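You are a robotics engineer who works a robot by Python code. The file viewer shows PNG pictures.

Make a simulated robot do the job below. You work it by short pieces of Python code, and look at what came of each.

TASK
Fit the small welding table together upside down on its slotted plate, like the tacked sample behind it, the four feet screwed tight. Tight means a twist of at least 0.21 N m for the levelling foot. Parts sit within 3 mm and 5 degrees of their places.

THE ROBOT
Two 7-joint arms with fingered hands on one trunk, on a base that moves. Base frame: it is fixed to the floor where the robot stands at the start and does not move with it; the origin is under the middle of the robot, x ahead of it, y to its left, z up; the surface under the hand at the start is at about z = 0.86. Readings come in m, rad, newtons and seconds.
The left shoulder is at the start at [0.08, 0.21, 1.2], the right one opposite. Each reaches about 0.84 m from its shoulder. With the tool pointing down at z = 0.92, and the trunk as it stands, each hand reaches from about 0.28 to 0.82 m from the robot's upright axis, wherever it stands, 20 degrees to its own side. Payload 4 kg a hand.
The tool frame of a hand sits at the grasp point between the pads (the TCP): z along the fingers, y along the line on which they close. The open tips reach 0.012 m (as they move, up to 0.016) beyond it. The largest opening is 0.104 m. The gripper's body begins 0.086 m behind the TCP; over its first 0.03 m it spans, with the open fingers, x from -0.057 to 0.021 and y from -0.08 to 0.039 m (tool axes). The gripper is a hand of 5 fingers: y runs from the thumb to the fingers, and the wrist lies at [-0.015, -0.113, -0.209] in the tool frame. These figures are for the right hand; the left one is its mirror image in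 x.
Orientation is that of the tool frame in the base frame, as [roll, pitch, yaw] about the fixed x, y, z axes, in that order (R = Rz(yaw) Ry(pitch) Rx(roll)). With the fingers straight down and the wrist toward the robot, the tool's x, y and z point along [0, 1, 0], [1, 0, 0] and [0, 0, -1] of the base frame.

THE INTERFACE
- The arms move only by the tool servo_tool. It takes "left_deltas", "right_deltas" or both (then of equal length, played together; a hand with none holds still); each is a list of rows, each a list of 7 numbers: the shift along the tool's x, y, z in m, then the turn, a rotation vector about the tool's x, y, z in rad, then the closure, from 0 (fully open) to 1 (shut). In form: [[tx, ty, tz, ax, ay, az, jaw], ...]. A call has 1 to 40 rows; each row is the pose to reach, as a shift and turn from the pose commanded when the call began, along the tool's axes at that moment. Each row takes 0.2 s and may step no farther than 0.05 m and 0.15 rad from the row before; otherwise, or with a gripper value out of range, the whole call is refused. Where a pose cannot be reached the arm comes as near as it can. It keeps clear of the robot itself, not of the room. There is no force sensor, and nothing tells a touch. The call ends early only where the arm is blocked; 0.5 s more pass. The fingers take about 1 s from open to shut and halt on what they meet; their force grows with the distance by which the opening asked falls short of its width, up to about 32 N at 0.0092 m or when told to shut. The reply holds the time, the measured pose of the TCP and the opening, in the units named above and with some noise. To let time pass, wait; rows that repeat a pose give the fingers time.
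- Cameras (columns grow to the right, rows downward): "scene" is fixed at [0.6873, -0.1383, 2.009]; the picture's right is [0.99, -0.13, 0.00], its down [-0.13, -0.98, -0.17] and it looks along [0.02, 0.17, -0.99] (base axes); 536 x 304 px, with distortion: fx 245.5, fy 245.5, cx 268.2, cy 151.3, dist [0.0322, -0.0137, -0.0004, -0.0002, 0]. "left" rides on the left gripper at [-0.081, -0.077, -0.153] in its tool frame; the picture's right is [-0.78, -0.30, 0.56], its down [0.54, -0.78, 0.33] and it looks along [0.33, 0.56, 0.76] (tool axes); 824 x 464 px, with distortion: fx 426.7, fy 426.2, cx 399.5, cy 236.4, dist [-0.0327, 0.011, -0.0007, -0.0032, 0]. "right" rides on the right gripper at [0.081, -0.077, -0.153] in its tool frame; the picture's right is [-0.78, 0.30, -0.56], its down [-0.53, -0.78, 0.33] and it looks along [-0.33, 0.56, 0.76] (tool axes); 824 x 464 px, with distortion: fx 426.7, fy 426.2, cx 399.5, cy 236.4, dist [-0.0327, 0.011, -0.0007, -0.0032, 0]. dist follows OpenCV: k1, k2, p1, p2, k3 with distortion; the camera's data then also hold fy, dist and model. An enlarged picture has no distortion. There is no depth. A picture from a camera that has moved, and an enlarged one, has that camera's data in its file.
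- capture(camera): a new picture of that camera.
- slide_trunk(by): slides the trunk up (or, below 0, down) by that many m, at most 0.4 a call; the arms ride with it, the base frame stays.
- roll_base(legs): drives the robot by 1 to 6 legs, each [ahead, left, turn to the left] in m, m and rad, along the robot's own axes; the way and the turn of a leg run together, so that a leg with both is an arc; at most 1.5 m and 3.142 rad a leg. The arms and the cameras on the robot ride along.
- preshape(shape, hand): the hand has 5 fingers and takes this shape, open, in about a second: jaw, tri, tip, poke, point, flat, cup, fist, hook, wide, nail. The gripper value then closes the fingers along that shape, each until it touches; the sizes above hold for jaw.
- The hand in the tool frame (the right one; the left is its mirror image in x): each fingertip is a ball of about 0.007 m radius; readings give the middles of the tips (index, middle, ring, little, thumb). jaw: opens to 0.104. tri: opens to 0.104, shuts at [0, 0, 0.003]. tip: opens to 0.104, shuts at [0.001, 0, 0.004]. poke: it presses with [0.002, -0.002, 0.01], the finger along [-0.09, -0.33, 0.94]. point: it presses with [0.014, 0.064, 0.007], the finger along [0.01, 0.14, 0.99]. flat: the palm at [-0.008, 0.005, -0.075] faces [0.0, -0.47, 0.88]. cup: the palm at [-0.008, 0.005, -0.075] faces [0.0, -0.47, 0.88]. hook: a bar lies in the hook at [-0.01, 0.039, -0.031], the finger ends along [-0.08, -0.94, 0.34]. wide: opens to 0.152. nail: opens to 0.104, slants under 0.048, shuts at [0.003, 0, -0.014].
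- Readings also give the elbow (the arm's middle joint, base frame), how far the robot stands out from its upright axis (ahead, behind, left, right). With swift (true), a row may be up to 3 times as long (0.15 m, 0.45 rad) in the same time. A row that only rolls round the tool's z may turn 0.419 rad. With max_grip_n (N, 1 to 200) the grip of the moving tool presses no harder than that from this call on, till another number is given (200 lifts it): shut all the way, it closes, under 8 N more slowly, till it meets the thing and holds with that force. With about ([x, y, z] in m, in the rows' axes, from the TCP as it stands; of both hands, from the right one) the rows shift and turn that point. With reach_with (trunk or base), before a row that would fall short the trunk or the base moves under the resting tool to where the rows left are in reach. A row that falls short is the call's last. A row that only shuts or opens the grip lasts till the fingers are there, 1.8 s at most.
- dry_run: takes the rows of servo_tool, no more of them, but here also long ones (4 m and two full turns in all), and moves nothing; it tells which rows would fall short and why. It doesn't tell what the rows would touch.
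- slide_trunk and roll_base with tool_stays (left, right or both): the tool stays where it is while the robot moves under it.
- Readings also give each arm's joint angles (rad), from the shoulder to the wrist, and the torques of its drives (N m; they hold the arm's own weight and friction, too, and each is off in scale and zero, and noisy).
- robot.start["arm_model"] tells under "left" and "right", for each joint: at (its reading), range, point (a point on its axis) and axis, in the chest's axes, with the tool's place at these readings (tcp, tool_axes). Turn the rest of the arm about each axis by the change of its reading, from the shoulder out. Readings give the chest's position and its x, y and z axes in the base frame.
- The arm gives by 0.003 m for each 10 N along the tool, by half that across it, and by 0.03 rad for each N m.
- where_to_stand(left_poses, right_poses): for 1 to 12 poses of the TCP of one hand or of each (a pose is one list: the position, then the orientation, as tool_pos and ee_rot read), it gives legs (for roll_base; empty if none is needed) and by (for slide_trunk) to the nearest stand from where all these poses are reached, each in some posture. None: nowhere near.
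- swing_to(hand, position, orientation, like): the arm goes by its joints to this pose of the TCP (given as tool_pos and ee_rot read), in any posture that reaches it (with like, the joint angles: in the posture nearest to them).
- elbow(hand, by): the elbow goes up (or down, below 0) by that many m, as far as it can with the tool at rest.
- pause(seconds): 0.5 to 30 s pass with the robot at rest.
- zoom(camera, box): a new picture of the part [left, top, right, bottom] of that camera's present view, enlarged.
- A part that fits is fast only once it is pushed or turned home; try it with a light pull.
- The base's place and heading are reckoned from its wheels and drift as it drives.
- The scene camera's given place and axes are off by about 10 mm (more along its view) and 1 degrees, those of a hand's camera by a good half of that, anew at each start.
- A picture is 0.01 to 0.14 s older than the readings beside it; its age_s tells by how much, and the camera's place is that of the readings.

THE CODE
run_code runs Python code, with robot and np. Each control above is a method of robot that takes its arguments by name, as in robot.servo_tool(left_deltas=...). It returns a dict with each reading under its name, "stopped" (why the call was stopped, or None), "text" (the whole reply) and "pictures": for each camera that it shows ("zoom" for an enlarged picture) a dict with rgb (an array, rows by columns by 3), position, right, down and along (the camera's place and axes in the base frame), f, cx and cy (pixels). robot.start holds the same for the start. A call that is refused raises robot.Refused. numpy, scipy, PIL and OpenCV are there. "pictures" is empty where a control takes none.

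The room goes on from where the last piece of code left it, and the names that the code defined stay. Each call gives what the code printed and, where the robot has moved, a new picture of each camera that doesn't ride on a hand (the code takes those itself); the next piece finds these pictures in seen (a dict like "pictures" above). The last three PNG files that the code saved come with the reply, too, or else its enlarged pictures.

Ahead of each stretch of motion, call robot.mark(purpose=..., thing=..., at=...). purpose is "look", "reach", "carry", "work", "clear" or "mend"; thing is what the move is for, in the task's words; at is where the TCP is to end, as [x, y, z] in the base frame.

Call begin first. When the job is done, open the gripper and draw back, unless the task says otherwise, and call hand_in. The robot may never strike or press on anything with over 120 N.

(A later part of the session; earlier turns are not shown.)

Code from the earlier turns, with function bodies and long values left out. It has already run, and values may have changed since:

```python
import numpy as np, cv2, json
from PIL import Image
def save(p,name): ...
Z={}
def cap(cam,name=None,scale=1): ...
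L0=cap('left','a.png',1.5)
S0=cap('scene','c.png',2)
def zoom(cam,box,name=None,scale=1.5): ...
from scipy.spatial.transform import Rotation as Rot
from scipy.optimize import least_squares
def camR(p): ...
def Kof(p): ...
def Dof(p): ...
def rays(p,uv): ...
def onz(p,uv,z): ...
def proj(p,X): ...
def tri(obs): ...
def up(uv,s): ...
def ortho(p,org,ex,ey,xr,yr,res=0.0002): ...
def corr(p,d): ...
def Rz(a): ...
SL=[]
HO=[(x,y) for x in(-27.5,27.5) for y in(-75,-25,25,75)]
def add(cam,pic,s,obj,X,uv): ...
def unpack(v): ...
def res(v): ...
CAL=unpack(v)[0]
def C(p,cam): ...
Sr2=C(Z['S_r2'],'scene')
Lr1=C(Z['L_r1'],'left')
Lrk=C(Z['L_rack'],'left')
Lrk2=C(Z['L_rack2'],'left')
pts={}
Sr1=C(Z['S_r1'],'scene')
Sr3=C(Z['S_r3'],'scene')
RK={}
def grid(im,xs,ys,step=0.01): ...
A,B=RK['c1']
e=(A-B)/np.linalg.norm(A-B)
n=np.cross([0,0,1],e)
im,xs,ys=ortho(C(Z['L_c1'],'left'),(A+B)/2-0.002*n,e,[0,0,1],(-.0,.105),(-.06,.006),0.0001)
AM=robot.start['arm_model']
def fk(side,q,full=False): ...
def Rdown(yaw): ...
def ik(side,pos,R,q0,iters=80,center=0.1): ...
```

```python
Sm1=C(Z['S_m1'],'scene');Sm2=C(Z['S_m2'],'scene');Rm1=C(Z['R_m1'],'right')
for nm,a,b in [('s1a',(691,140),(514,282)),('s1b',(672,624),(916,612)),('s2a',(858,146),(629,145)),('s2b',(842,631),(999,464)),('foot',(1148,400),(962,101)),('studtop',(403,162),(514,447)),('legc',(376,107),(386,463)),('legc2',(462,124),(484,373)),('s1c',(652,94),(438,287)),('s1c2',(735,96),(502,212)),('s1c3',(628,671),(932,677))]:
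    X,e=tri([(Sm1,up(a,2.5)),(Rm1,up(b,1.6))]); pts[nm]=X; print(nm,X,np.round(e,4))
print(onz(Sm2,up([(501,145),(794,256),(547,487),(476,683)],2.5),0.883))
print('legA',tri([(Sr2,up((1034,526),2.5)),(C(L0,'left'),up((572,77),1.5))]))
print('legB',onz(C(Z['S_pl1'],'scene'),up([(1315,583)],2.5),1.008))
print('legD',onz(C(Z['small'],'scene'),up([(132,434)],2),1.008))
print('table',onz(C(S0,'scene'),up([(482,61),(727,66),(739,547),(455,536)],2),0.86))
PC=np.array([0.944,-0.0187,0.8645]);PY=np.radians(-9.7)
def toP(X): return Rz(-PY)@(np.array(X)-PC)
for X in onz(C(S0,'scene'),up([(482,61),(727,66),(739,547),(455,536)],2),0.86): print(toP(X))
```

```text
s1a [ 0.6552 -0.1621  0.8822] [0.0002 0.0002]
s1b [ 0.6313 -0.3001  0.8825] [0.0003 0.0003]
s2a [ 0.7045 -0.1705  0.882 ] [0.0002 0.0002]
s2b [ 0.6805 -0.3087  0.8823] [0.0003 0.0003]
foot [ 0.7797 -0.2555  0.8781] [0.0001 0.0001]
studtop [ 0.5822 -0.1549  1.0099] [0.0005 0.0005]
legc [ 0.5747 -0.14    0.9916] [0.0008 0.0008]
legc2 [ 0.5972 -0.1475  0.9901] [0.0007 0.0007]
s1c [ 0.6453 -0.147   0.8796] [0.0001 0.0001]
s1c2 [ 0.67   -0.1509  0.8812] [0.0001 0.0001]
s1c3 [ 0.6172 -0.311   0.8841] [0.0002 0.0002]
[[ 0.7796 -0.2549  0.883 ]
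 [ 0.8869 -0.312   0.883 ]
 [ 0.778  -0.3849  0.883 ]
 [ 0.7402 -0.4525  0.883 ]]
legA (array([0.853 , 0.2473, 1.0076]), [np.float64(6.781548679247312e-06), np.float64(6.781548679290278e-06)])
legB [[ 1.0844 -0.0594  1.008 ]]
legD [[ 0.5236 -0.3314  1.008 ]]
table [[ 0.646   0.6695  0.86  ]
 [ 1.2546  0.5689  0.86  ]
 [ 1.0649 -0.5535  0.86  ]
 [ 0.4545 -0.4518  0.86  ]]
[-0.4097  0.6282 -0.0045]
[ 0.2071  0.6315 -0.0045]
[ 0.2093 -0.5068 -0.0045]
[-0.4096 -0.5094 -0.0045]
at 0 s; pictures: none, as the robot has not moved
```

```python
tasks=[('left','l1',toP([.669,.445,.905]),0),('left','l5',toP([.787,.424,.905]),0),('left','c5',toP([.984,.39,.905]),0),
('left','L+85',[.085,0,.044],0),('left','L-85',[-.085,0,.044],0),('left','C+135',[0,.135,.044],-90),('left','C0',[0,0,.034],-90),('left','C-135',[0,-.135,.044],-90),
('left','legA',toP([.853,.247,.98]),-45),('left','legB',toP([1.084,-.059,.98]),-30),('left','up++',[.07,.12,.17],0),
('right','legB',toP([1.084,-.059,.98]),-30),('right','legC',toP([.582,-.155,.98]),0),('right','legD',toP([.524,-.331,.98]),0),('right','strap',toP([.643,-.23,.88]),0),('right','st+',[0,.12,.15],90),('right','foot',toP([.887,-.312,.875]),0)]
for D,Y,H in [(0.58,0.0,1.3),(0.58,0.0,1.4),(0.64,0.0,1.3),(0.58,0.05,1.35)]:
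    print('stand',D,Y,H)
    for side,nm,X,yaw in tasks:
        pos=np.array(X)+[D,-Y,0.8645-H]
        q,e,el,mg=ik(side,pos,Rdown(np.radians(yaw)),AM[side]['at'],center=0.05)
        print('  ',side,nm,'err %.4f margin %.2f'%(e,mg),np.round(q,2),'elbow',np.round(el+[-D,Y,H],2))
```

```text
stand 0.58 0.0 1.3
   left l1 err 0.0000 margin 0.39 [ 0.56 -0.19  0.73  2.01  0.74 -1.62 -1.14] elbow [-0.56  0.16  1.01]
   left l5 err 0.0000 margin 0.52 [ 0.75  0.03  0.18  1.86  0.5  -1.49 -0.88] elbow [-0.51  0.2   1.  ]
   left c5 err 0.0000 margin 0.85 [ 0.86  0.56 -0.52  1.27  0.51 -1.16 -0.39] elbow [-0.42  0.33  1.04]
   left L+85 err 0.0000 margin 0.71 [-0.12  0.94 -0.75  0.74  0.17 -1.02  0.73] elbow [-0.27  0.19  1.11]
   left L-85 err 0.0000 margin 0.63 [ 0.02  0.43 -0.79  1.53 -0.15 -1.37  0.79] elbow [-0.39  0.23  1.02]
   left C+135 err 0.0000 margin 0.58 [ 0.34  0.98 -0.83  0.69  1.31 -1.43 -1.5 ] elbow [-0.28  0.3   1.12]
   left C0 err 0.0000 margin 0.57 [ 0.02  0.98 -0.71  0.6   1.21 -1.28 -1.34] elbow [-0.26  0.23  1.12]
   left C-135 err 0.0000 margin 0.10 [-0.39  1.2  -0.43  0.13  1.07 -1.1  -1.36] elbow [-0.25  0.11  1.17]
   left legA err 0.0000 margin 0.42 [ 1.13  0.5  -0.94  1.79  0.91 -1.58 -0.7 ] elbow [-0.46  0.34  1.03]
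   left legB err 0.0000 margin 0.23 [-0.2   1.27 -0.59  0.27  0.71 -0.86 -0.24] elbow [-0.23  0.17  1.2 ]
   left up++ err 0.0000 margin 0.67 [ 0.32  1.04 -0.94  1.22  0.46 -1.34  0.58] elbow [-0.27  0.3   1.14]
   right legB err 0.0666 margin 0.00 [-0.41  1.41  0.21  0.03 -0.82 -1.03  1.17] elbow [-0.24 -0.09  1.23]
   right legC err 0.0192 margin 0.00 [-0.22 -0.84  0.1   2.57 -0.04 -1.12  0.18] elbow [-0.73 -0.26  1.11]
   right legD err 0.0330 margin 0.00 [-0.6   0.22  2.12  2.28  0.53 -2.01 -1.26] elbow [-0.45 -0.15  1.01]
   right strap err 0.0000 margin 0.43 [-0.21 -0.54  0.41  2.13  0.3  -0.99 -0.16] elbow [-0.67 -0.24  1.05]
   right st+ err 0.0000 margin 0.50 [-0.43  1.17  0.14  0.54  0.48 -1.46 -1.2 ] elbow [-0.26 -0.1   1.16]
   right foot err 0.0000 margin 0.88 [-0.17  0.48  0.65  1.31  0.01 -1.12 -0.51] elbow [-0.38 -0.18  1.03]
stand 0.58 0.0 1.4
   left l1 err 0.0000 margin 0.72 [ 0.55 -0.27  0.64  1.72  0.78 -1.28 -1.3 ] elbow [-0.58  0.15  1.12]
   left l5 err 0.0000 margin 0.83 [ 0.71 -0.04  0.22  1.58  0.55 -1.18 -1.04] elbow [-0.52  0.19  1.1 ]
   left c5 err 0.0000 margin 0.96 [ 0.82  0.51 -0.49  0.99  0.55 -0.87 -0.54] elbow [-0.42  0.31  1.13]
   left L+85 err 0.0000 margin 0.29 [-0.27  0.94 -0.72  0.32  0.14 -0.67  0.79] elbow [-0.27  0.16  1.21]
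   left L-85 err 0.0000 margin 0.94 [-0.02  0.34 -0.76  1.27 -0.25 -1.07  0.88] elbow [-0.42  0.22  1.11]
   left C+135 err 0.0000 margin 0.19 [ 0.14  0.97 -0.51  0.22  1.14 -1.27 -1.83] elbow [-0.27  0.25  1.22]
   left C0 err 0.0646 margin 0.00 [-0.19  1.09 -0.33  0.03  1.1  -1.05 -1.79] elbow [-0.25  0.17  1.24]
   left C-135 err 0.3206 margin 0.00 [-0.5   1.29 -0.33  0.03  1.23 -0.87 -1.76] elbow [-0.25  0.08  1.3 ]
   left legA err 0.0000 margin 0.53 [ 0.87  0.22 -0.55  1.6   0.68 -1.48 -1.05] elbow [-0.48  0.25  1.1 ]
   left legB err 0.2498 margin 0.00 [-0.35  1.34 -0.47  0.03  0.9  -0.5  -0.59] elbow [-0.23  0.12  1.31]
   left up++ err 0.0000 margin 0.88 [ 0.26  0.82 -0.83  1.09  0.28 -1.13  0.51] elbow [-0.3   0.28  1.19]
   right legB err 0.3306 margin 0.00 [-0.38  1.42  0.15  0.03 -0.94 -0.8   1.45] elbow [-0.23 -0.1   1.34]
   right legC err 0.0000 margin 0.27 [-0.3  -0.88  0.08  2.27 -0.14 -0.77  0.34] elbow [-0.74 -0.28  1.22]
   right legD err 0.0000 margin 0.53 [ 0.17 -0.56  0.83  2.04  0.92 -1.23 -0.96] elbow [-0.67 -0.17  1.15]
   right strap err 0.0000 margin 0.61 [-0.29 -0.54  0.37  1.8   0.28 -0.65 -0.14] elbow [-0.67 -0.25  1.15]
   right st+ err 0.0000 margin 0.23 [-0.44  1.14  0.3   0.26  0.37 -1.21 -1.39] elbow [-0.27 -0.09  1.26]
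   right foot err 0.0000 margin 0.97 [-0.11  0.45  0.64  1.    0.08 -0.81 -0.59] elbow [-0.39 -0.19  1.12]
stand 0.64 0.0 1.3
   left l1 err 0.0000 margin 0.45 [ 0.68 -0.08  0.44  1.95  0.6  -1.56 -1.01] elbow [-0.59  0.18  1.  ]
   left l5 err 0.0000 margin 0.60 [ 0.82  0.16 -0.05  1.72  0.44 -1.41 -0.73] elbow [-0.54  0.23  1.  ]
   left c5 err 0.0000 margin 0.96 [ 0.77  0.76 -0.61  1.    0.59 -1.03 -0.31] elbow [-0.43  0.35  1.07]
   left L+85 err 0.0000 margin 0.05 [-0.32  1.22 -0.7   0.09  0.34 -0.71  0.57] elbow [-0.3   0.13  1.19]
   left L-85 err 0.0000 margin 0.73 [ 0.01  0.62 -0.81  1.31 -0.01 -1.28  0.8 ] elbow [-0.4   0.23  1.05]
   left C+135 err 0.1187 margin 0.00 [ 0.04  1.33 -0.37  0.03  1.05 -1.33 -1.87] elbow [-0.28  0.23  1.21]
   left C0 err 0.1010 margin 0.00 [-0.19  1.31 -0.39  0.03  1.09 -1.2  -1.68] elbow [-0.28  0.16  1.21]
   left C-135 err 0.3705 margin 0.00 [-0.48  1.51 -0.39  0.03  1.2  -1.01 -1.68] elbow [-0.3   0.08  1.26]
   left legA err 0.0000 margin 0.60 [ 1.02  0.73 -1.02  1.56  1.04 -1.4  -0.63] elbow [-0.48  0.38  1.07]
   left legB err 0.3923 margin 0.00 [-0.36  1.61 -0.47  0.03  0.9  -0.62 -0.64] elbow [-0.28  0.11  1.29]
   left up++ err 0.0000 margin 0.80 [ 0.16  1.14 -0.78  0.86  0.45 -1.2   0.44] elbow [-0.3   0.27  1.16]
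   right legB err 0.4427 margin 0.00 [-0.32  1.68  0.18  0.03 -0.89 -0.86  1.33] elbow [-0.28 -0.11  1.31]
   right legC err 0.0000 margin 0.10 [-0.43 -0.46  0.32  2.47  0.03 -1.4   0.19] elbow [-0.7  -0.27  1.04]
   right legD err 0.0000 margin 0.35 [-0.54 -0.56  1.35  2.22  0.9  -1.42 -0.45] elbow [-0.71 -0.28  1.05]
   right strap err 0.0000 margin 0.56 [-0.42 -0.31  0.58  2.    0.25 -1.1  -0.13] elbow [-0.67 -0.24  1.02]
   right st+ err 0.2847 margin 0.00 [-0.28  1.62  0.42  0.03  0.22 -1.09 -1.39] elbow [-0.28 -0.12  1.3 ]
   right foot err 0.0000 margin 0.99 [-0.1   0.68  0.64  1.02 -0.08 -1.02 -0.51] elbow [-0.39 -0.18  1.06]
stand 0.58 0.05 1.35
   left l1 err 0.0000 margin 0.57 [ 0.5  -0.47  0.55  1.99  0.8  -1.25 -1.08] elbow [-0.63  0.18  1.09]
   left l5 err 0.0000 margin 0.72 [ 0.64 -0.15  0.14  1.84  0.48 -1.24 -0.83] elbow [-0.55  0.22  1.06]
   left c5 err 0.0000 margin 0.98 [ 0.78  0.44 -0.53  1.26  0.41 -1.03 -0.33] elbow [-0.43  0.35  1.07]
   left L+85 err 0.0000 margin 0.33 [-0.34  1.02 -0.72  0.37  0.14 -0.81  0.84] elbow [-0.27  0.19  1.18]
   left L-85 err 0.0000 margin 0.76 [-0.19  0.46 -0.74  1.29 -0.21 -1.25  0.96] elbow [-0.38  0.25  1.08]
   left C+135 err 0.0000 margin 0.50 [ 0.17  0.93 -0.7   0.53  1.22 -1.31 -1.55] elbow [-0.28  0.31  1.16]
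   left C0 err 0.0000 margin 0.21 [-0.21  1.04 -0.48  0.24  1.12 -1.12 -1.5 ] elbow [-0.26  0.22  1.18]
   left C-135 err 0.3374 margin 0.00 [-0.58  1.39 -0.34  0.03  1.2  -0.89 -1.64] elbow [-0.26  0.11  1.28]
   left legA err 0.0000 margin 0.49 [ 0.88  0.26 -0.73  1.77  0.67 -1.52 -0.79] elbow [-0.47  0.32  1.06]
   left legB err 0.2465 margin 0.00 [-0.44  1.42 -0.52  0.03  0.82 -0.57 -0.41] elbow [-0.23  0.14  1.29]
   left up++ err 0.0000 margin 0.75 [ 0.16  0.94 -0.86  1.11  0.31 -1.26  0.63] elbow [-0.27  0.31  1.16]
   right legB err 0.0000 margin 0.08 [-0.35  1.24  0.27  0.12 -0.84 -0.97  1.08] elbow [-0.24 -0.06  1.23]
   right legC err 0.0000 margin 0.16 [ 0.12 -0.83  0.26  2.41  0.4  -0.99 -0.35] elbow [-0.73 -0.13  1.16]
   right legD err 0.0000 margin 0.54 [-0.25 -0.59  1.3   2.02  1.06 -1.37 -0.84] elbow [-0.67 -0.18  1.1 ]
   right strap err 0.0000 margin 0.65 [-0.15 -0.49  0.54  1.92  0.51 -0.9  -0.46] elbow [-0.66 -0.17  1.09]
   right st+ err 0.0000 margin 0.54 [-0.34  1.03  0.1   0.62  0.53 -1.46 -1.29] elbow [-0.27 -0.08  1.18]
   right foot err 0.0000 margin 1.02 [ 0.    0.51  0.64  1.1   0.1  -0.99 -0.69] elbow [-0.37 -0.15  1.08]
at 0 s; pictures: none, as the robot has not moved
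```

```python
Z['S_rob']=zoom('scene',[0,70,260,280],'a.png',2.5)
Z['S_lh']=zoom('scene',[130,35,240,105],'b.png',2.5)
Z['R_und']=zoom('right',[0,280,330,464],'c.png',1.3)
Sc=C(S0,'scene')
for z in (0.2,0.25,0.3,0.35): print(z,onz(Sc,up([(427,365),(325,345),(325,380),(318,319)],2),z))
for z in (1.0,1.1,1.2,1.3): print(z,onz(Sc,up([(136,340),(136,320),(136,400),(100,200)],2),z))
```

```text
0.2 [[ 0.2814 -0.0374  0.2   ]
 [-0.081   0.0855  0.2   ]
 [-0.0895 -0.0412  0.2   ]
 [-0.0999  0.1848  0.2   ]]
0.25 [[ 0.2926 -0.0401  0.25  ]
 [-0.0597  0.0794  0.25  ]
 [-0.068  -0.0438  0.25  ]
 [-0.0781  0.176   0.25  ]]
0.3 [[ 0.3038 -0.0429  0.3   ]
 [-0.0385  0.0732  0.3   ]
 [-0.0465 -0.0464  0.3   ]
 [-0.0563  0.1671  0.3   ]]
0.35 [[ 0.315  -0.0456  0.35  ]
 [-0.0173  0.0671  0.35  ]
 [-0.0251 -0.049   0.35  ]
 [-0.0346  0.1582  0.35  ]]
1.0 [[-0.1181  0.0493  1.    ]
 [-0.1175  0.0905  1.    ]
 [-0.1195 -0.0714  1.    ]
 [-0.1882  0.3581  1.    ]]
1.1 [[-0.0382  0.0309  1.1   ]
 [-0.0377  0.068   1.1   ]
 [-0.0394 -0.0778  1.1   ]
 [-0.1013  0.3091  1.1   ]]
1.2 [[ 0.0418  0.0125  1.2   ]
 [ 0.0422  0.0456  1.2   ]
 [ 0.0407 -0.0842  1.2   ]
 [-0.0144  0.2601  1.2   ]]
1.3 [[ 0.1217 -0.0058  1.3   ]
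 [ 0.1221  0.0231  1.3   ]
 [ 0.1207 -0.0905  1.3   ]
 [ 0.0725  0.211   1.3   ]]
at 0 s; pictures: a.png, b.png, c.png
```

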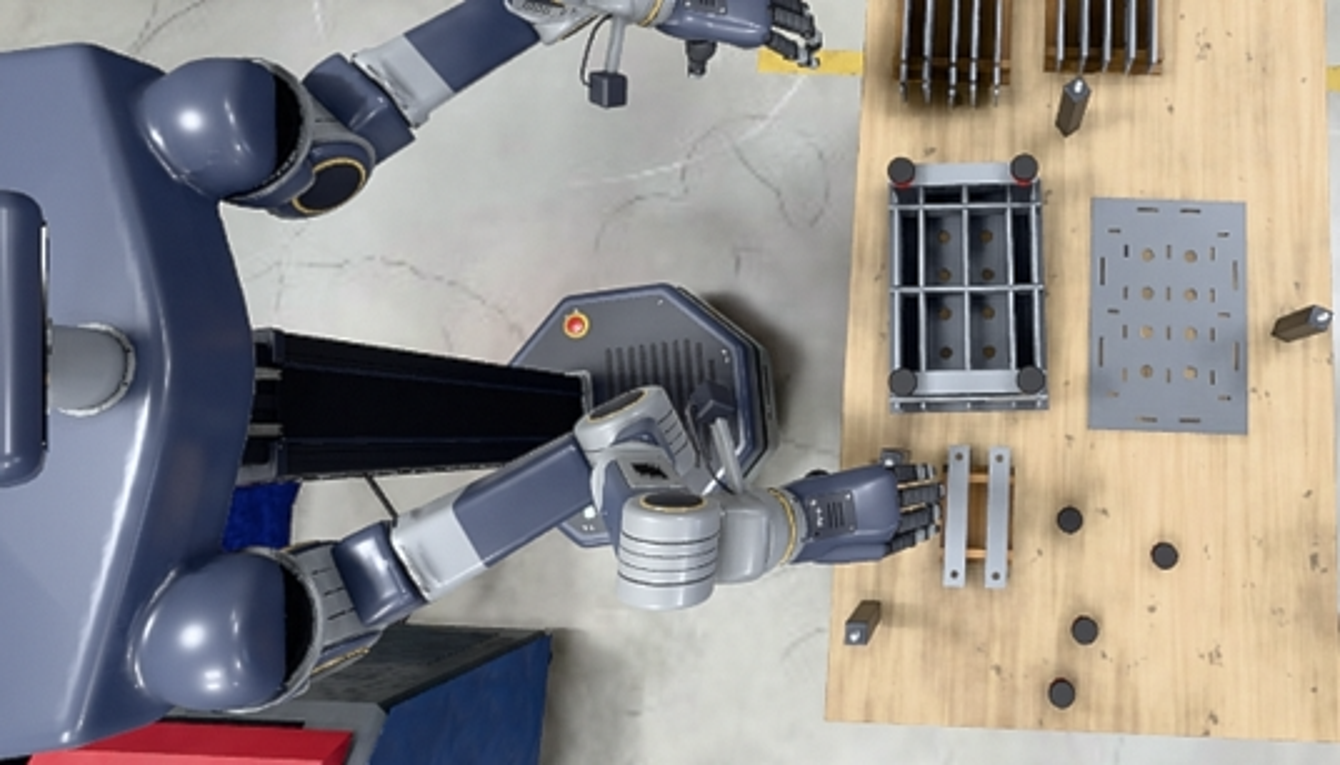

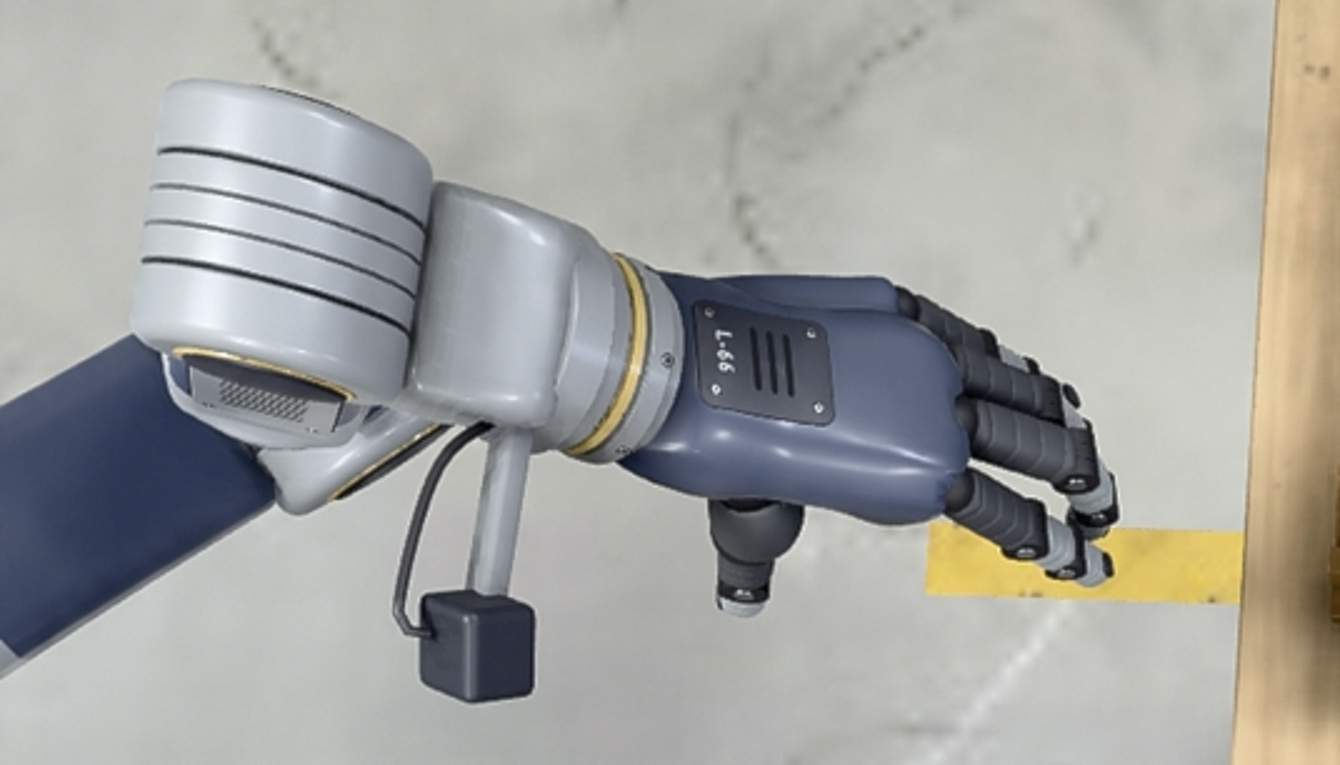

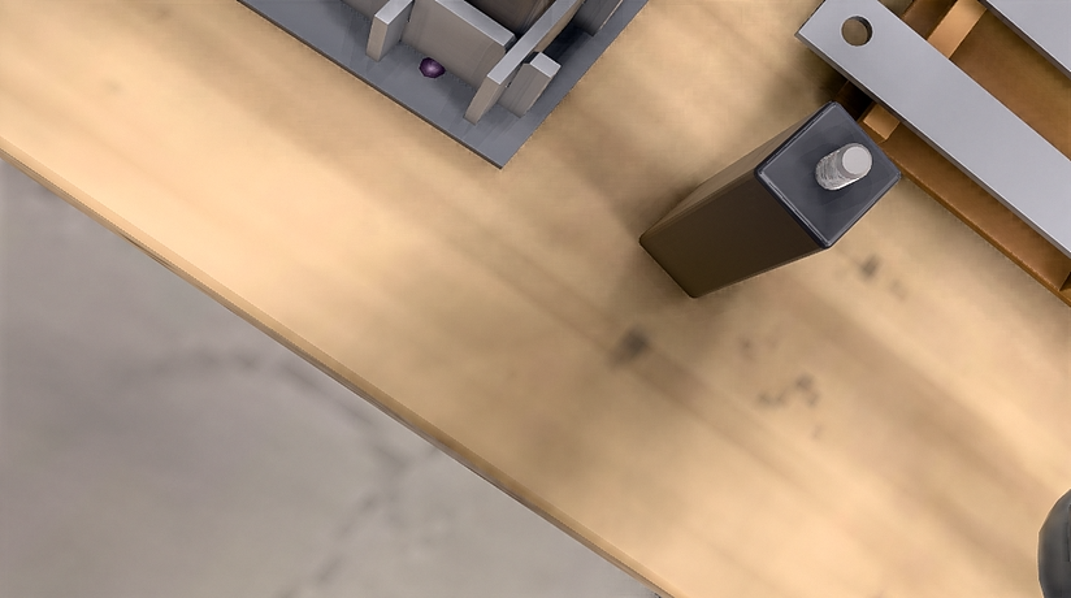

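```python
SC=np.array([0.6919,0.0407,0.8645]);SY=np.radians(-6.45)
OBS=[toP(SC+Rz(SY)@[sx*.07,sy*.12,.14]) for sx in(-1,1) for sy in(-1,1)]+[toP(p) for p in ([.853,.247,1.0],[.582,-.155,1.0],[.524,-.331,1.0])]
print(np.round(OBS,3))
def segd(a,b,p):
    t=np.clip((p-a)@(b-a)/((b-a)@(b-a)),0,1); return np.linalg.norm(a+t*(b-a)-p)
def evalstand(D,Y,hd,H,tasks,verbose=False):
    B=np.array([-D,Y,H-0.8645]);Rb=Rz(np.radians(hd)); out=[]
    for side,nm,X,yaw in tasks:
        pos=Rb.T@(np.array(X)-B)
        q,e,el,mg=ik(side,pos,Rdown(np.radians(yaw-hd)),AM[side]['at'],iters=50,center=0.05)
        _,_,P,A=fk(side,q,True); P=P@Rb.T+B
        cl=min(min(segd(P[1],P[3],o),segd(P[3],P[5],o)) for o in OBS)-0.02
        out.append((nm,e,mg,cl))
        if verbose: print('  ',side,nm,'err %.4f margin %.2f clear %.3f'%(e,mg,cl),np.round(q,2),'elbow',np.round(P[3]+[0,0,.8645],2))
    return out
T1=[t for t in tasks if t[0]=='left']
for D,Y,hd,H in [(0.52,0,0,1.38),(0.52,-0.05,0,1.38),(0.55,-0.03,-15,1.38),(0.5,0.0,0,1.42)]:
    print('stand',D,Y,hd,H); evalstand(D,Y,hd,H,tasks,True)
```

```text
[-0.51  0.13  1.1 ]
   left l5 err 0.0000 margin 0.69 clear 0.145 [ 0.86 -0.14  0.24  1.74  0.62 -1.31 -1.17] elbow [-0.48  0.16  1.09]
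   left c5 err 0.0000 margin 0.90 clear 0.165 [ 0.97  0.33 -0.47  1.29  0.5  -1.03 -0.61] elbow [-0.41  0.28  1.09]
   left L+85 err 0.0000 margin 0.83 clear 0.114 [-0.06  0.72 -0.86  0.86  0.05 -0.95  0.88] elbow [-0.25  0.21  1.15]
   left L-85 err 0.0000 margin 0.82 clear 0.074 [ 0.16  0.18 -0.97  1.52 -0.34 -1.18  0.89] elbow [-0.4   0.23  1.08]
   left C+135 err 0.0000 margin 0.69 clear 0.119 [ 0.48  0.75 -0.94  0.85  1.26 -1.32 -1.53] elbow [-0.28  0.31  1.15]
   left C0 err 0.0000 margin 0.73 clear 0.126 [ 0.13  0.76 -0.87  0.76  1.22 -1.14 -1.34] elbow [-0.25  0.25  1.16]
   left C-135 err 0.0000 margin 0.41 clear 0.152 [-0.31  0.92 -0.71  0.44  1.21 -0.98 -1.25] elbow [-0.22  0.15  1.19]
   left legA err 0.0000 margin 0.37 clear 0.136 [ 0.89  0.04 -0.41  1.84  0.63 -1.64 -1.14] elbow [-0.45  0.21  1.08]
   left legB err 0.0000 margin 0.62 clear 0.184 [-0.05  0.98 -0.81  0.66  0.66 -0.83 -0.02] elbow [-0.2   0.21  1.2 ]
   left up++ err 0.0000 margin 0.71 clear 0.171 [ 0.41  0.72 -0.95  1.42  0.24 -1.29  0.58] elbow [-0.28  0.3   1.15]
   right legB err 0.0000 margin 0.47 clear 0.181 [-0.57  1.    0.43  0.5  -0.92 -1.09  1.06] elbow [-0.24 -0.07  1.2 ]
   right legC err 0.0352 margin 0.00 clear 0.197 [-0.41 -1.15 -0.01  2.36 -0.46 -0.61  0.72] elbow [-0.7  -0.32  1.28]
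   right legD err 0.0000 margin 0.47 clear 0.201 [ 0.3  -0.68  0.93  2.09  1.1  -1.33 -1.12] elbow [-0.63 -0.14  1.15]
   right strap err 0.0000 margin 0.36 clear 0.106 [-0.31 -0.79  0.33  1.94  0.27 -0.55 -0.03] elbow [-0.66 -0.27  1.18]
   right st+ err 0.0000 margin 0.56 clear 0.156 [-0.54  0.86  0.22  0.84  0.43 -1.45 -1.2 ] elbow [-0.26 -0.1   1.17]
   right foot err 0.0000 margin 1.08 clear 0.066 [-0.28  0.25  0.75  1.32  0.16 -0.93 -0.57] elbow [-0.39 -0.18  1.09]
stand 0.52 -0.05 0 1.38
   left l1 err 0.0000 margin 0.38 clear 0.119 [ 0.94 -0.05  0.67  1.65  0.67 -1.63 -1.58] elbow [-0.45  0.13  1.08]
   left l5 err 0.0000 margin 0.61 clear 0.114 [ 0.96  0.02  0.26  1.6   0.6  -1.4  -1.25] elbow [-0.45  0.14  1.08]
   left c5 err 0.0000 margin 0.86 clear 0.148 [ 1.01  0.43 -0.45  1.15  0.59 -1.03 -0.72] elbow [-0.39  0.26  1.1 ]
   left L+85 err 0.0000 margin 0.94 clear 0.106 [ 0.1   0.66 -0.87  0.97  0.06 -0.94  0.76] elbow [-0.27  0.19  1.14]
   left L-85 err 0.0000 margin 0.63 clear 0.108 [ 1.23 -0.28 -1.5   1.61 -0.47 -0.97  0.31] elbow [-0.49  0.09  1.09]
   left C+135 err 0.0000 margin 0.63 clear 0.118 [ 0.56  0.78 -0.94  0.81  1.27 -1.38 -1.63] elbow [-0.28  0.28  1.16]
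   left C0 err 0.0000 margin 0.78 clear 0.123 [ 0.27  0.74 -0.9   0.81  1.23 -1.2  -1.41] elbow [-0.26  0.23  1.15]
   left C-135 err 0.0000 margin 0.59 clear 0.139 [-0.12  0.84 -0.79  0.63  1.21 -1.05 -1.24] elbow [-0.23  0.15  1.17]
   left legA err 0.0000 margin 0.31 clear 0.115 [ 1.01  0.13 -0.4   1.75  0.69 -1.7  -1.24] elbow [-0.44  0.18  1.08]
   left legB err 0.0000 margin 0.72 clear 0.171 [ 0.08  0.93 -0.82  0.75  0.7  -0.87 -0.11] elbow [-0.21  0.19  1.19]
   left up++ err 0.0000 margin 0.74 clear 0.171 [ 0.54  0.69 -0.93  1.45  0.29 -1.27  0.45] elbow [-0.29  0.27  1.14]
   right legB err 0.0000 margin 0.15 clear 0.207 [-0.57  1.15  0.31  0.18 -0.92 -1.06  1.28] elbow [-0.22 -0.11  1.24]
   right legC err 0.0000 margin 0.15 clear 0.201 [-0.72 -1.   -0.23  2.34 -0.78 -1.    1.12] elbow [-0.64 -0.44  1.23]
   right legD err 0.0000 margin 0.34 clear 0.201 [ 0.49 -0.81  0.68  2.21  1.05 -1.22 -1.14] elbow [-0.64 -0.14  1.18]
   right strap err 0.0000 margin 0.37 clear 0.106 [-0.41 -0.78  0.16  1.97 -0.15 -0.58  0.43] elbow [-0.65 -0.35  1.18]
   right st+ err 0.0000 margin 0.63 clear 0.175 [-0.61  0.96  0.25  0.67  0.38 -1.34 -1.17] elbow [-0.25 -0.12  1.19]
   right foot err 0.0000 margin 1.12 clear 0.080 [-0.42  0.19  0.71  1.36  0.08 -0.89 -0.35] elbow [-0.41 -0.23  1.08]
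stand 0.55 -0.03 -15 1.38
   left l1 err 0.0000 margin 0.32 clear 0.095 [ 1.01 -0.01  0.96  1.62  0.65 -1.69 -1.66] elbow [-0.42  0.13  1.08]
   left l5 err 0.0000 margin 0.56 clear 0.095 [ 0.99  0.02  0.57  1.6   0.61 -1.45 -1.33] elbow [-0.42  0.14  1.08]
   left c5 err 0.0000 margin 0.77 clear 0.108 [ 1.09  0.37 -0.08  1.2   0.5  -1.12 -0.86] elbow [-0.36  0.22  1.09]
   left L+85 err 0.0000 margin 1.03 clear 0.095 [ 0.4   0.57 -0.83  1.09  0.   -0.98  0.72] elbow [-0.28  0.19  1.12]
   left L-85 err 0.0000 margin 0.89 clear 0.082 [ 0.7  -0.1  -0.91  1.68 -0.39 -1.05  0.55] elbow [-0.47  0.15  1.08]
   left C+135 err 0.0000 margin 0.59 clear 0.111 [ 0.91  0.7  -0.92  0.93  1.2  -1.42 -1.61] elbow [-0.28  0.28  1.14]
   left C0 err 0.0000 margin 0.78 clear 0.116 [ 0.61  0.67 -0.92  0.94  1.17 -1.23 -1.38] elbow [-0.26  0.23  1.14]
   left C-135 err 0.0000 margin 0.75 clear 0.126 [ 0.22  0.77 -0.85  0.79  1.16 -1.06 -1.17] elbow [-0.22  0.16  1.16]
   left legA err 0.0000 margin 0.24 clear 0.093 [ 1.    0.08 -0.04  1.79  0.66 -1.77 -1.32] elbow [-0.42  0.16  1.08]
   left legB err 0.0000 margin 0.87 clear 0.156 [ 0.41  0.85 -0.81  0.9   0.62 -0.93 -0.08] elbow [-0.21  0.2   1.17]
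   left up++ err 0.0000 margin 0.68 clear 0.141 [ 0.77  0.57 -0.79  1.54  0.21 -1.32  0.34] elbow [-0.3   0.24  1.12]
   right legB err 0.3577 margin 0.00 clear 0.318 [-0.68  1.5   0.18  0.03 -0.92 -0.84  1.43] elbow [-0.26 -0.13  1.34]
   right legC err 0.0000 margin 0.28 clear 0.201 [-0.66 -0.69 -0.04  2.28 -0.32 -1.02  0.51] elbow [-0.72 -0.33  1.16]
   right legD err 0.0000 margin 0.39 clear 0.201 [-0.15 -0.63  0.67  2.18  0.78 -1.15 -0.72] elbow [-0.72 -0.22  1.15]
   right strap err 0.0000 margin 0.69 clear 0.106 [-0.61 -0.46  0.28  1.84  0.06 -0.76  0.11] elbow [-0.67 -0.3   1.12]
   right st+ err 0.1282 margin 0.00 clear 0.277 [-0.67  1.39  0.37  0.03  0.28 -1.06 -1.38] elbow [-0.27 -0.13  1.31]
   right foot err 0.0000 margin 0.95 clear 0.093 [-0.45  0.5   0.59  0.99 -0.03 -0.81 -0.42] elbow [-0.4  -0.22  1.11]
stand 0.5 0.0 0 1.42
   left l1 err 0.0000 margin 0.60 clear 0.182 [ 0.77 -0.31  0.72  1.65  0.85 -1.41 -1.6 ] elbow [-0.49  0.13  1.14]
   left l5 err 0.0000 margin 0.78 clear 0.157 [ 0.84 -0.18  0.31  1.63  0.67 -1.23 -1.3 ] elbow [-0.47  0.15  1.13]
   left c5 err 0.0000 margin 0.90 clear 0.169 [ 0.97  0.26 -0.42  1.22  0.52 -0.94 -0.73] elbow [-0.4   0.26  1.13]
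   left L+85 err 0.0000 margin 0.79 clear 0.132 [-0.08  0.65 -0.86  0.82 -0.03 -0.87  0.94] elbow [-0.25  0.21  1.17]
   left L-85 err 0.0000 margin 0.67 clear 0.124 [ 1.2  -0.39 -1.49  1.44 -0.67 -0.83  0.47] elbow [-0.48  0.11  1.14]
   left C+135 err 0.0000 margin 0.75 clear 0.129 [ 0.49  0.68 -0.94  0.82  1.22 -1.26 -1.6 ] elbow [-0.27  0.31  1.18]
   left C0 err 0.0000 margin 0.69 clear 0.140 [ 0.12  0.69 -0.86  0.72  1.21 -1.07 -1.41] elbow [-0.24  0.25  1.18]
   left C-135 err 0.0000 margin 0.36 clear 0.172 [-0.34  0.86 -0.69  0.39  1.23 -0.91 -1.32] elbow [-0.21  0.15  1.21]
   left legA err 0.0000 margin 0.45 clear 0.149 [ 0.81 -0.07 -0.27  1.79  0.61 -1.56 -1.29] elbow [-0.45  0.18  1.12]
   left legB err 0.0000 margin 0.64 clear 0.201 [-0.04  0.89 -0.84  0.68  0.62 -0.76  0.01] elbow [-0.2   0.22  1.22]
   left up++ err 0.0000 margin 0.78 clear 0.184 [ 0.43  0.58 -0.93  1.44  0.14 -1.22  0.55] elbow [-0.29  0.29  1.16]
   right legB err 0.0000 margin 0.49 clear 0.196 [-0.6   0.91  0.44  0.52 -0.93 -1.04  1.11] elbow [-0.24 -0.08  1.22]
   right legC err 0.0410 margin 0.00 clear 0.195 [-0.36 -1.15 -0.04  2.22 -0.6  -0.47  0.83] elbow [-0.69 -0.31  1.32]
   right legD err 0.0000 margin 0.45 clear 0.201 [ 0.36 -0.7   0.86  1.97  1.13 -1.24 -1.28] elbow [-0.61 -0.12  1.2 ]
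   right strap err 0.0000 margin 0.34 clear 0.106 [-0.37 -0.81  0.29  1.81  0.18 -0.38  0.09] elbow [-0.64 -0.29  1.23]
   right st+ err 0.0000 margin 0.63 clear 0.175 [-0.57  0.76  0.23  0.87  0.44 -1.38 -1.23] elbow [-0.26 -0.1   1.19]
   right foot err 0.0000 margin 1.20 clear 0.096 [-0.31  0.18  0.78  1.24  0.23 -0.81 -0.61] elbow [-0.39 -0.19  1.12]
at 0 s; pictures: none, as the robot has not moved
```

```python
th=PY+0.003; d=Rz(0.003)@(PC+Rz(PY)@[-0.52,0,0]-[0.0014,-0.0013,0])
V=np.array([[np.sin(th),-(1-np.cos(th))],[1-np.cos(th),np.sin(th)]])/th
al=np.linalg.solve(V,d[:2]); print(al,th)
robot.mark(purpose='reach',thing='long ribs',at=[0.975,0.245,1.325])
r=robot.slide_trunk(by=0.19); print(r['stopped'],r['chest position'])
r=robot.roll_base(legs=[[float(al[0]),float(al[1]),float(th)]]); print(r['text'])
ST=r
L1=cap('left','a.png',1.5); R1=cap('right','b.png',1.5)
```

```text
[0.4229 0.1071] -0.16629693744344995
None [0.0043, -0.0005, 1.3888]
time: 6.6
left_tool_pos: [0.9796, 0.2494, 1.3246]
left_ee_rot: [-3.137, 0.001, 1.401]
left_gripper_width: 0.1033
left_shape: jaw
left_fingertips: [[-0.0059, 0.0579, 0.0026], [0.01, 0.0598, 0.0042], [0.0281, 0.0598, 0.0002], [0.0431, 0.0574, -0.0191], [-0.0002, -0.0588, 0.002]]
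left_joint angles: [0.703, 1.255, -0.574, 1.766, 0.827, -2.018, 0.412]
left_joint torques: [0.66, 13.36, 4.85, 1.17, -0.23, 0.58, 0.02]
left_elbow: [0.7828, 0.4183, 1.2822]
right_tool_pos: [0.9716, -0.1922, 1.3395]
right_ee_rot: [-3.139, 0.002, 1.401]
right_gripper_width: 0.1035
right_shape: jaw
right_fingertips: [[0.0055, 0.0587, 0.0029], [-0.0116, 0.0588, 0.0038], [-0.0273, 0.0594, 0.0002], [-0.0429, 0.0577, -0.0195], [-0.0001, -0.0587, 0.0021]]
right_joint angles: [-0.375, 1.285, 0.422, 1.511, -0.52, -2.0, -0.298]
right_joint torques: [2.62, 14.48, -1.51, 3.49, 0.34, 0.53, -0.09]
right_elbow: [0.7519, -0.0843, 1.2853]
trunk travel left (down, up): [-0.765, 0.075]
robot x, y, heading: [0.4358, 0.0725, -0.172]
stands out: [0.65, 0.27, 0.474, 0.293]
chest position: [0.439, 0.0724, 1.3901]
chest axes: [[0.9859, -0.1674, -0.0038], [0.1674, 0.9859, -0.0009], [0.0039, 0.0002, 1.0]]
at 7 s; pictures: scene, a.png, b.png
```

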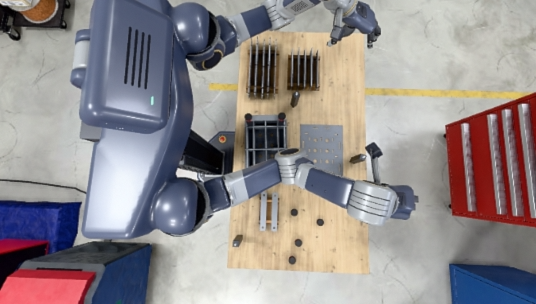

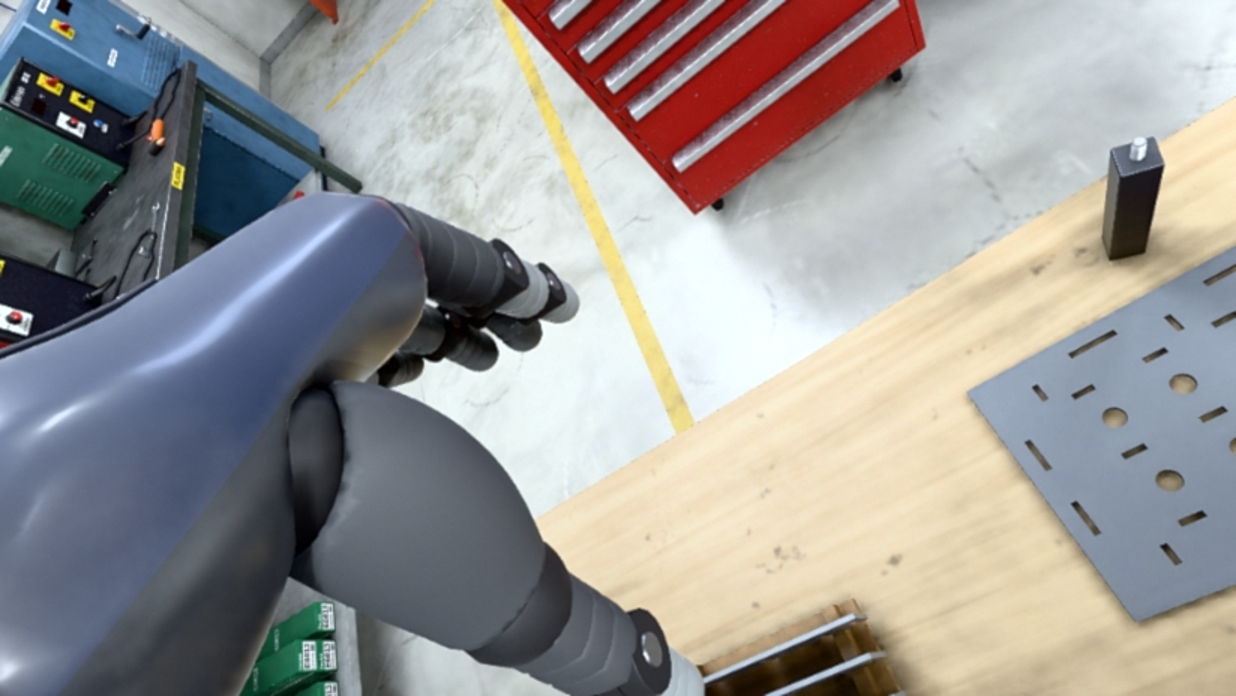

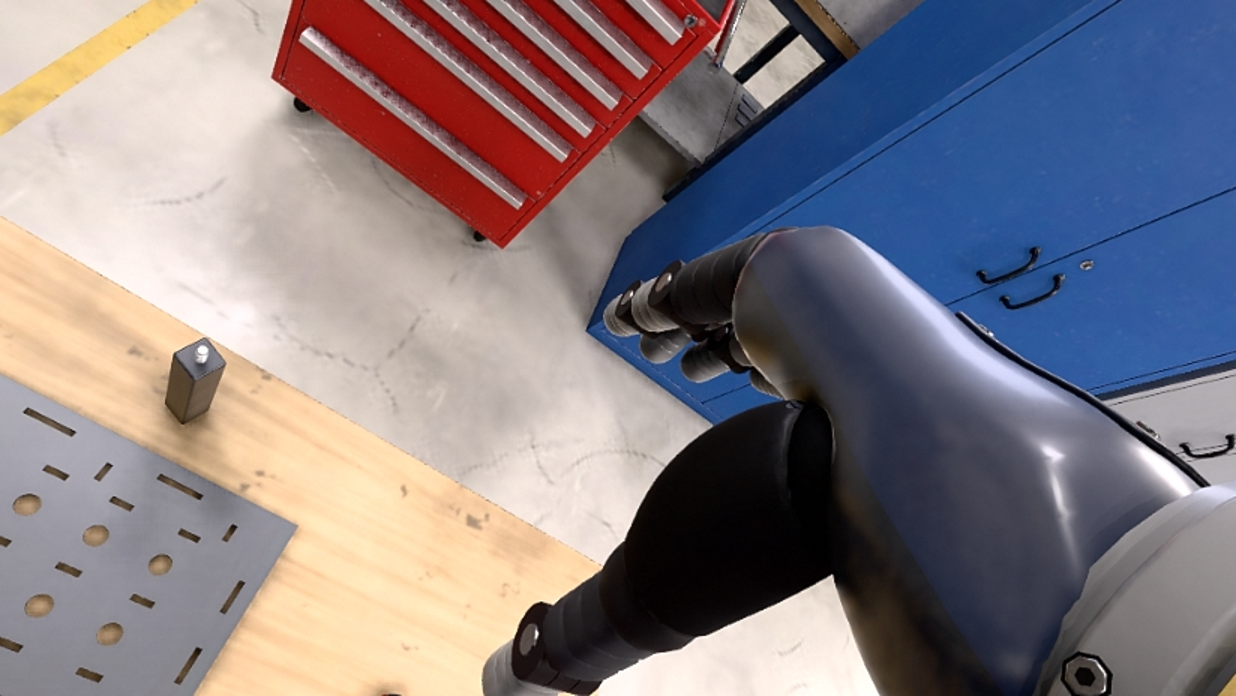

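```python
def T_(R,t):
    T=np.eye(4);T[:3,:3]=R;T[:3,3]=t;return T
def Tv(v): return T_(Rot.from_rotvec(v[:3]).as_matrix(),v[3:6])
def vT(T): return np.r_[Rot.from_matrix(T[:3,:3]).as_rotvec(),T[:3,3]]
inv=np.linalg.inv
def ap(T,X): return np.asarray(X)@T[:3,:3].T+T[:3,3]
class Prism:
    # loops in mm in (u,v); extruded w0..w1; M maps (u,v,w)->object axes
    def __init__(s,loops,w0,w1,M=np.eye(3),step=1.5,trim=0.5,faces=(0,1),vert=True):
        s.loops=[np.array(l,float) for l in loops]; s.w=(w0*1e-3,w1*1e-3); s.M=np.array(M,float)
        al=np.vstack(s.loops); s.o=al.min(0)-1; sz=((al.max(0)+1-s.o)*10).astype(int)+1
        s.mask=np.zeros((sz[1],sz[0]),np.uint8)
        P=[];D=[];N1=[];N2=[]
        for k,l in enumerate(s.loops):
            ar=np.sum(l[:,0]*np.roll(l[:,1],-1)-np.roll(l[:,0],-1)*l[:,1])
            if (ar>0)!=(k==0): l=l[::-1]
            cv2.fillPoly(s.mask,[np.round((l-s.o)*10*16).astype(np.int32)],1 if k==0 else 0,shift=4)
            n=len(l)
            for i in range(n):
                a,b,c_=l[i],l[(i+1)%n],l[(i+2)%n]; L=np.linalg.norm(b-a); d=(b-a)/L; nn=np.array([d[1],-d[0],0])
                smooth=n>=24 and L<2.2 and abs(np.linalg.norm(c_-b)-L)<1e-6
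                ts=[L/2] if L<2*trim+step else np.linspace(trim,L-trim,int((L-2*trim)/step)+1)
                for t in ts:
                    for fi,(w,sg) in enumerate(((w0,-1),(w1,1))):
                        if fi in faces: P.append([*(a+d*t),w]);D.append([*d,0]);N1.append([0,0,sg]);N2.append(nn)
                d2=(c_-b)/np.linalg.norm(c_-b)
                if vert and d[0]*d2[1]-d[1]*d2[0]>0.6:
                    for w in np.linspace(w0+trim,w1-trim,max(2,int((w1-w0)/step))):
                        P.append([*b,w]);D.append([0,0,1]);N1.append(nn);N2.append([d2[1],-d2[0],0])
        s.mask=cv2.erode(s.mask,np.ones((3,3),np.uint8))
        s.P=np.array(P)*1e-3@s.M.T;s.D=np.array(D,float)@s.M.T;s.N1=np.array(N1,float)@s.M.T;s.N2=np.array(N2,float)@s.M.T
    def blocks(s,X,c):
        X=X@s.M; c=c@s.M; d=c-X; L=np.linalg.norm(d,axis=1)
        with np.errstate(all='ignore'):
            ta=(s.w[0]+5e-5-X[:,2])/d[:,2]; tb=(s.w[1]-5e-5-X[:,2])/d[:,2]
        t0=np.maximum(np.minimum(ta,tb),2e-4/L); t1=np.minimum(np.maximum(ta,tb),1); ok=t1>t0; out=np.zeros(len(X),bool)
        n=8 if s.w[1]-s.w[0]<0.01 else 60
        for f in np.linspace(0,1,n):
            q=np.round(((X+d*(t0+(t1-t0)*f)[:,None])[:,:2]*1e3-s.o)*10).astype(int)
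            i=ok&(q>=0).all(1)&(q[:,0]<s.mask.shape[1])&(q[:,1]<s.mask.shape[0])
            out[i]|=s.mask[q[i,1],q[i,0]]>0
        return out
def rect(x,y,w,h): return [(x-w/2,y-h/2),(x+w/2,y-h/2),(x+w/2,y+h/2),(x-w/2,y+h/2)]
def circ(x,y,r,n=32): return [(x+r*np.cos(a),y+r*np.sin(a)) for a in np.arange(n)*2*np.pi/n]
PLATE=Prism([rect(0,0,200,300)]+[rect(*s_) for s_ in SL]+[circ(x,y,8) for x,y in HO],-5,0,step=2,faces=(1,),vert=False)
MR=np.array([[1,0,0],[0,0,-1],[0,1,0]])  # rib frame: x along, z up (0 at its lower edge), y across
def ribloop(L,H,tabs,tw,notch,upn,nb=21.8,td=4.5):
    bot=[];top=[]
    for x in tabs: bot.append((x,[(x-tw/2,0),(x-tw/2,-td+2),(x-tw/2+1,-td),(x+tw/2-1,-td),(x+tw/2,-td+2),(x+tw/2,0)]))
    for x in notch:
        if upn: top.append((x,[(x+3.6,H),(x+2.5,H-2.4),(x+2.5,nb),(x-2.5,nb),(x-2.5,H-2.4),(x-3.6,H)]))
        else: bot.append((x,[(x-3.6,0),(x-2.5,2.4),(x-2.5,nb),(x+2.5,nb),(x+2.5,2.4),(x+3.6,0)]))
    return [(-L/2,0)]+sum([p for _,p in sorted(bot)],[])+[(L/2,0),(L/2,H)]+sum([p for _,p in sorted(top,reverse=True)],[])+[(-L/2,H)]
RIB=dict(li=Prism([ribloop(290,44,[-80,-25,25,80],16,[-135,-105,0,105,135],True)],-2,2,MR),
 lo=Prism([ribloop(290,56,[-52,52],36,[-135,-105,0,105,135],True)],-2,2,MR),
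 ci=Prism([ribloop(190,44,[-70,70],14,[-85,-55,0,55,85],False,22.2)],-2,2,MR),
 co=Prism([ribloop(190,56,[-27.5,27.5],26,[-85,-55,0,55,85],False,22.2)],-2,2,MR))
def pc(p,Xc):
    return np.c_[p['f']*Xc[:,0]/Xc[:,2]+p['cx'],p['f']*Xc[:,1]/Xc[:,2]+p['cy']]
def camT(p): return T_(camR(p),p['position'])
def capsule_block(X,c,caps):
    out=np.zeros(len(X),bool); d=c-X; L=np.linalg.norm(d,axis=1); u=d/L[:,None]
    for a,b,r in caps:
        for f in np.linspace(0,1,max(2,int(np.linalg.norm(b-a)/r*2)+1)):
            q=a+(b-a)*f-X; t=np.clip((q*u).sum(1),0,L); out|=np.linalg.norm(q-u*t[:,None],axis=1)<r
    return out
def visible(m,Tco,occ=(),caps=(),sel=None):
    # Tco: object in camera frame; occ: (prism, T in camera frame); caps in camera frame
    c=inv(Tco)[:3,3]; v=c-m.P; v/=np.linalg.norm(v,axis=1)[:,None]
    a=(v*m.N1).sum(1); b=(v*m.N2).sum(1)
    ok=(a>0.05)|(b>0.05)
    if sel is not None: ok&=sel(m)
    i=np.nonzero(ok)[0]; i=i[~m.blocks(m.P[i],c)]
    for o,To in occ:
        Ti=inv(To); i=i[~o.blocks(ap(Ti@Tco,m.P[i]),Ti[:3,3])]
    if len(caps): i=i[~capsule_block(ap(Tco,m.P[i]),np.zeros(3),caps)]
    return i
def find(p,m,Tco,i,R,thr=5):
    Xc=ap(Tco,m.P[i]); uv=pc(p,Xc); h,w=p['rgb'].shape[:2]
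    k=(Xc[:,2]>0.02)&(uv[:,0]>R+4)&(uv[:,0]<w-R-5)&(uv[:,1]>R+4)&(uv[:,1]<h-R-5)
    if 'hide' in p and k.any(): k[k]=p['hide'][uv[k,1].astype(int),uv[k,0].astype(int)]==0
    i=i[k];uv=uv[k]
    if len(i)==0: return i,uv,uv
    t=pc(p,ap(Tco,m.P[i]+1e-4*m.D[i]))-uv; t/=np.linalg.norm(t,axis=1)[:,None]; n=np.c_[-t[:,1],t[:,0]]
    if 'fl' not in p: p['fl']=cv2.GaussianBlur(np.asarray(p['rgb']).astype(np.float32),(0,0),0.7)
    s=np.arange(-R-1.5,R+1.51,0.25); pr=0
    for o in (-1.5,0,1.5):
        q=(uv[:,None]+n[:,None]*s[None,:,None]+o*t[:,None]).astype(np.float32)
        pr=pr+cv2.remap(p['fl'],q[...,0],q[...,1],cv2.INTER_CUBIC)/3
    g=np.linalg.norm(pr[:,4:]-pr[:,:-4],axis=2)/np.sqrt(3); s=s[2:-2]
    pk=(g[:,1:-1]>=g[:,:-2])&(g[:,1:-1]>g[:,2:])&(g[:,1:-1]>thr)
    sc=np.where(pk,np.sqrt(g[:,1:-1])*np.exp(-0.5*(s[1:-1]/(0.7*R))**2),0); j=sc.argmax(1)+1; ok=sc.max(1)>0; r=np.arange(len(i))
    a,b,c_=g[r,j-1],g[r,j],g[r,j+1]; off=s[j]+0.25*0.5*(a-c_)/np.minimum(a-2*b+c_,-1e-6)
    return i[ok],(uv+n*off[:,None])[ok],n[ok]
def fit(m,T0,views,Rs=(8,5,3,2),sel=None,prior=None,thr=5,verbose=False):
    # T0: object in a common frame; views: dict(pics,T(camera in that frame),occ,caps (in that frame))
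    T=T0.copy()
    for R in Rs:
        M=[]
        for v in views:
            Ti=inv(v['T']); i=visible(m,Ti@T,[(o,Ti@To) for o,To in v.get('occ',())],[(ap(Ti,a),ap(Ti,b),r) for a,b,r in v.get('caps',())],sel)
            for p in v['pics']:
                j,uv,n=find(p,m,Ti@T,i,R,thr)
                if len(j): M.append((p,Ti,m.P[j],uv,n,v.get('w',1)))
        def rs(x):
            Tx=T@Tv(x); r=[w*((pc(p,ap(Ti@Tx,P))-uv)*n).sum(1) for p,Ti,P,uv,n,w in M]
            if prior is not None: r.append(vT(inv(T0)@Tx)/prior*0.3)
            return np.concatenate(r)
        s=least_squares(rs,np.zeros(6),loss='cauchy',f_scale=max(0.4,R/6),x_scale=np.array([1,1,1,.1,.1,.1])*1e-2); T=T@Tv(s.x)
    r=s.fun; sg=1.48*np.median(np.abs(r)); cov=np.linalg.pinv(s.jac.T@s.jac)*sg**2
    info=dict(n=len(r),inl=int((np.abs(r)<1).sum()),sg=round(sg,2),sd=np.round(np.sqrt(np.diag(cov))*1e3,2))
    if verbose: print(info)
    return T,info
def draw(p,items,Tc,name=None,s=1.5,caps=(),cols=((0,255,0),(255,0,0),(0,255,255),(255,0,255))):
    im=cv2.resize(np.asarray(p['rgb']).astype(np.uint8),None,fx=s,fy=s,interpolation=cv2.INTER_CUBIC); Ti=inv(Tc)
    for k,(m,T) in enumerate(items):
        i=visible(m,Ti@T,[(o,Ti@To) for kk,(o,To) in enumerate(items) if kk!=k],[(ap(Ti,a),ap(Ti,b),r) for a,b,r in caps])
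        Xc=ap(Ti@T,m.P[i]); Xc=Xc[Xc[:,2]>0.02]
        for u in (pc(p,Xc)+0.5)*s-0.5:
            if abs(u).max()<5000: cv2.circle(im,tuple(int(a) for a in np.round(u*16)),14,cols[min(k,len(cols)-1)],-1,cv2.LINE_AA,4)
    if name: Image.fromarray(im).save(name)
    return im
TP=T_(Rz(PY),PC)
zl=[zoom('left',[620,150,824,290]),zoom('left',[620,280,824,420])]
zr=[zoom('right',[0,240,220,364]),zoom('right',[0,340,220,464])]
for z in zl+zr: print(z['position'],z['along'],z['right'],z['f'])
draw(zl[0],[(PLATE,TP)],camT(C(zl[0],'left')),'a.png');draw(zr[1],[(PLATE,TP)],camT(C(zr[0],'right')),'b.png');
```

```text
[0.8918 0.1807 1.478 ] [ 0.6012  0.2348 -0.7638] [-0.424  -0.7165 -0.5539] 1359.1
[0.8918 0.1807 1.478 ] [ 0.6012  0.2348 -0.7638] [-0.424  -0.7165 -0.5539] 1345.5
[ 0.9112 -0.0982  1.4932] [ 0.4888 -0.426  -0.7613] [ 0.1627 -0.813   0.5592] 1551.7
[ 0.9112 -0.0982  1.4932] [ 0.4888 -0.426  -0.7613] [ 0.1627 -0.813   0.5592] 1530.9
at 7 s; pictures: a.png, b.png
```

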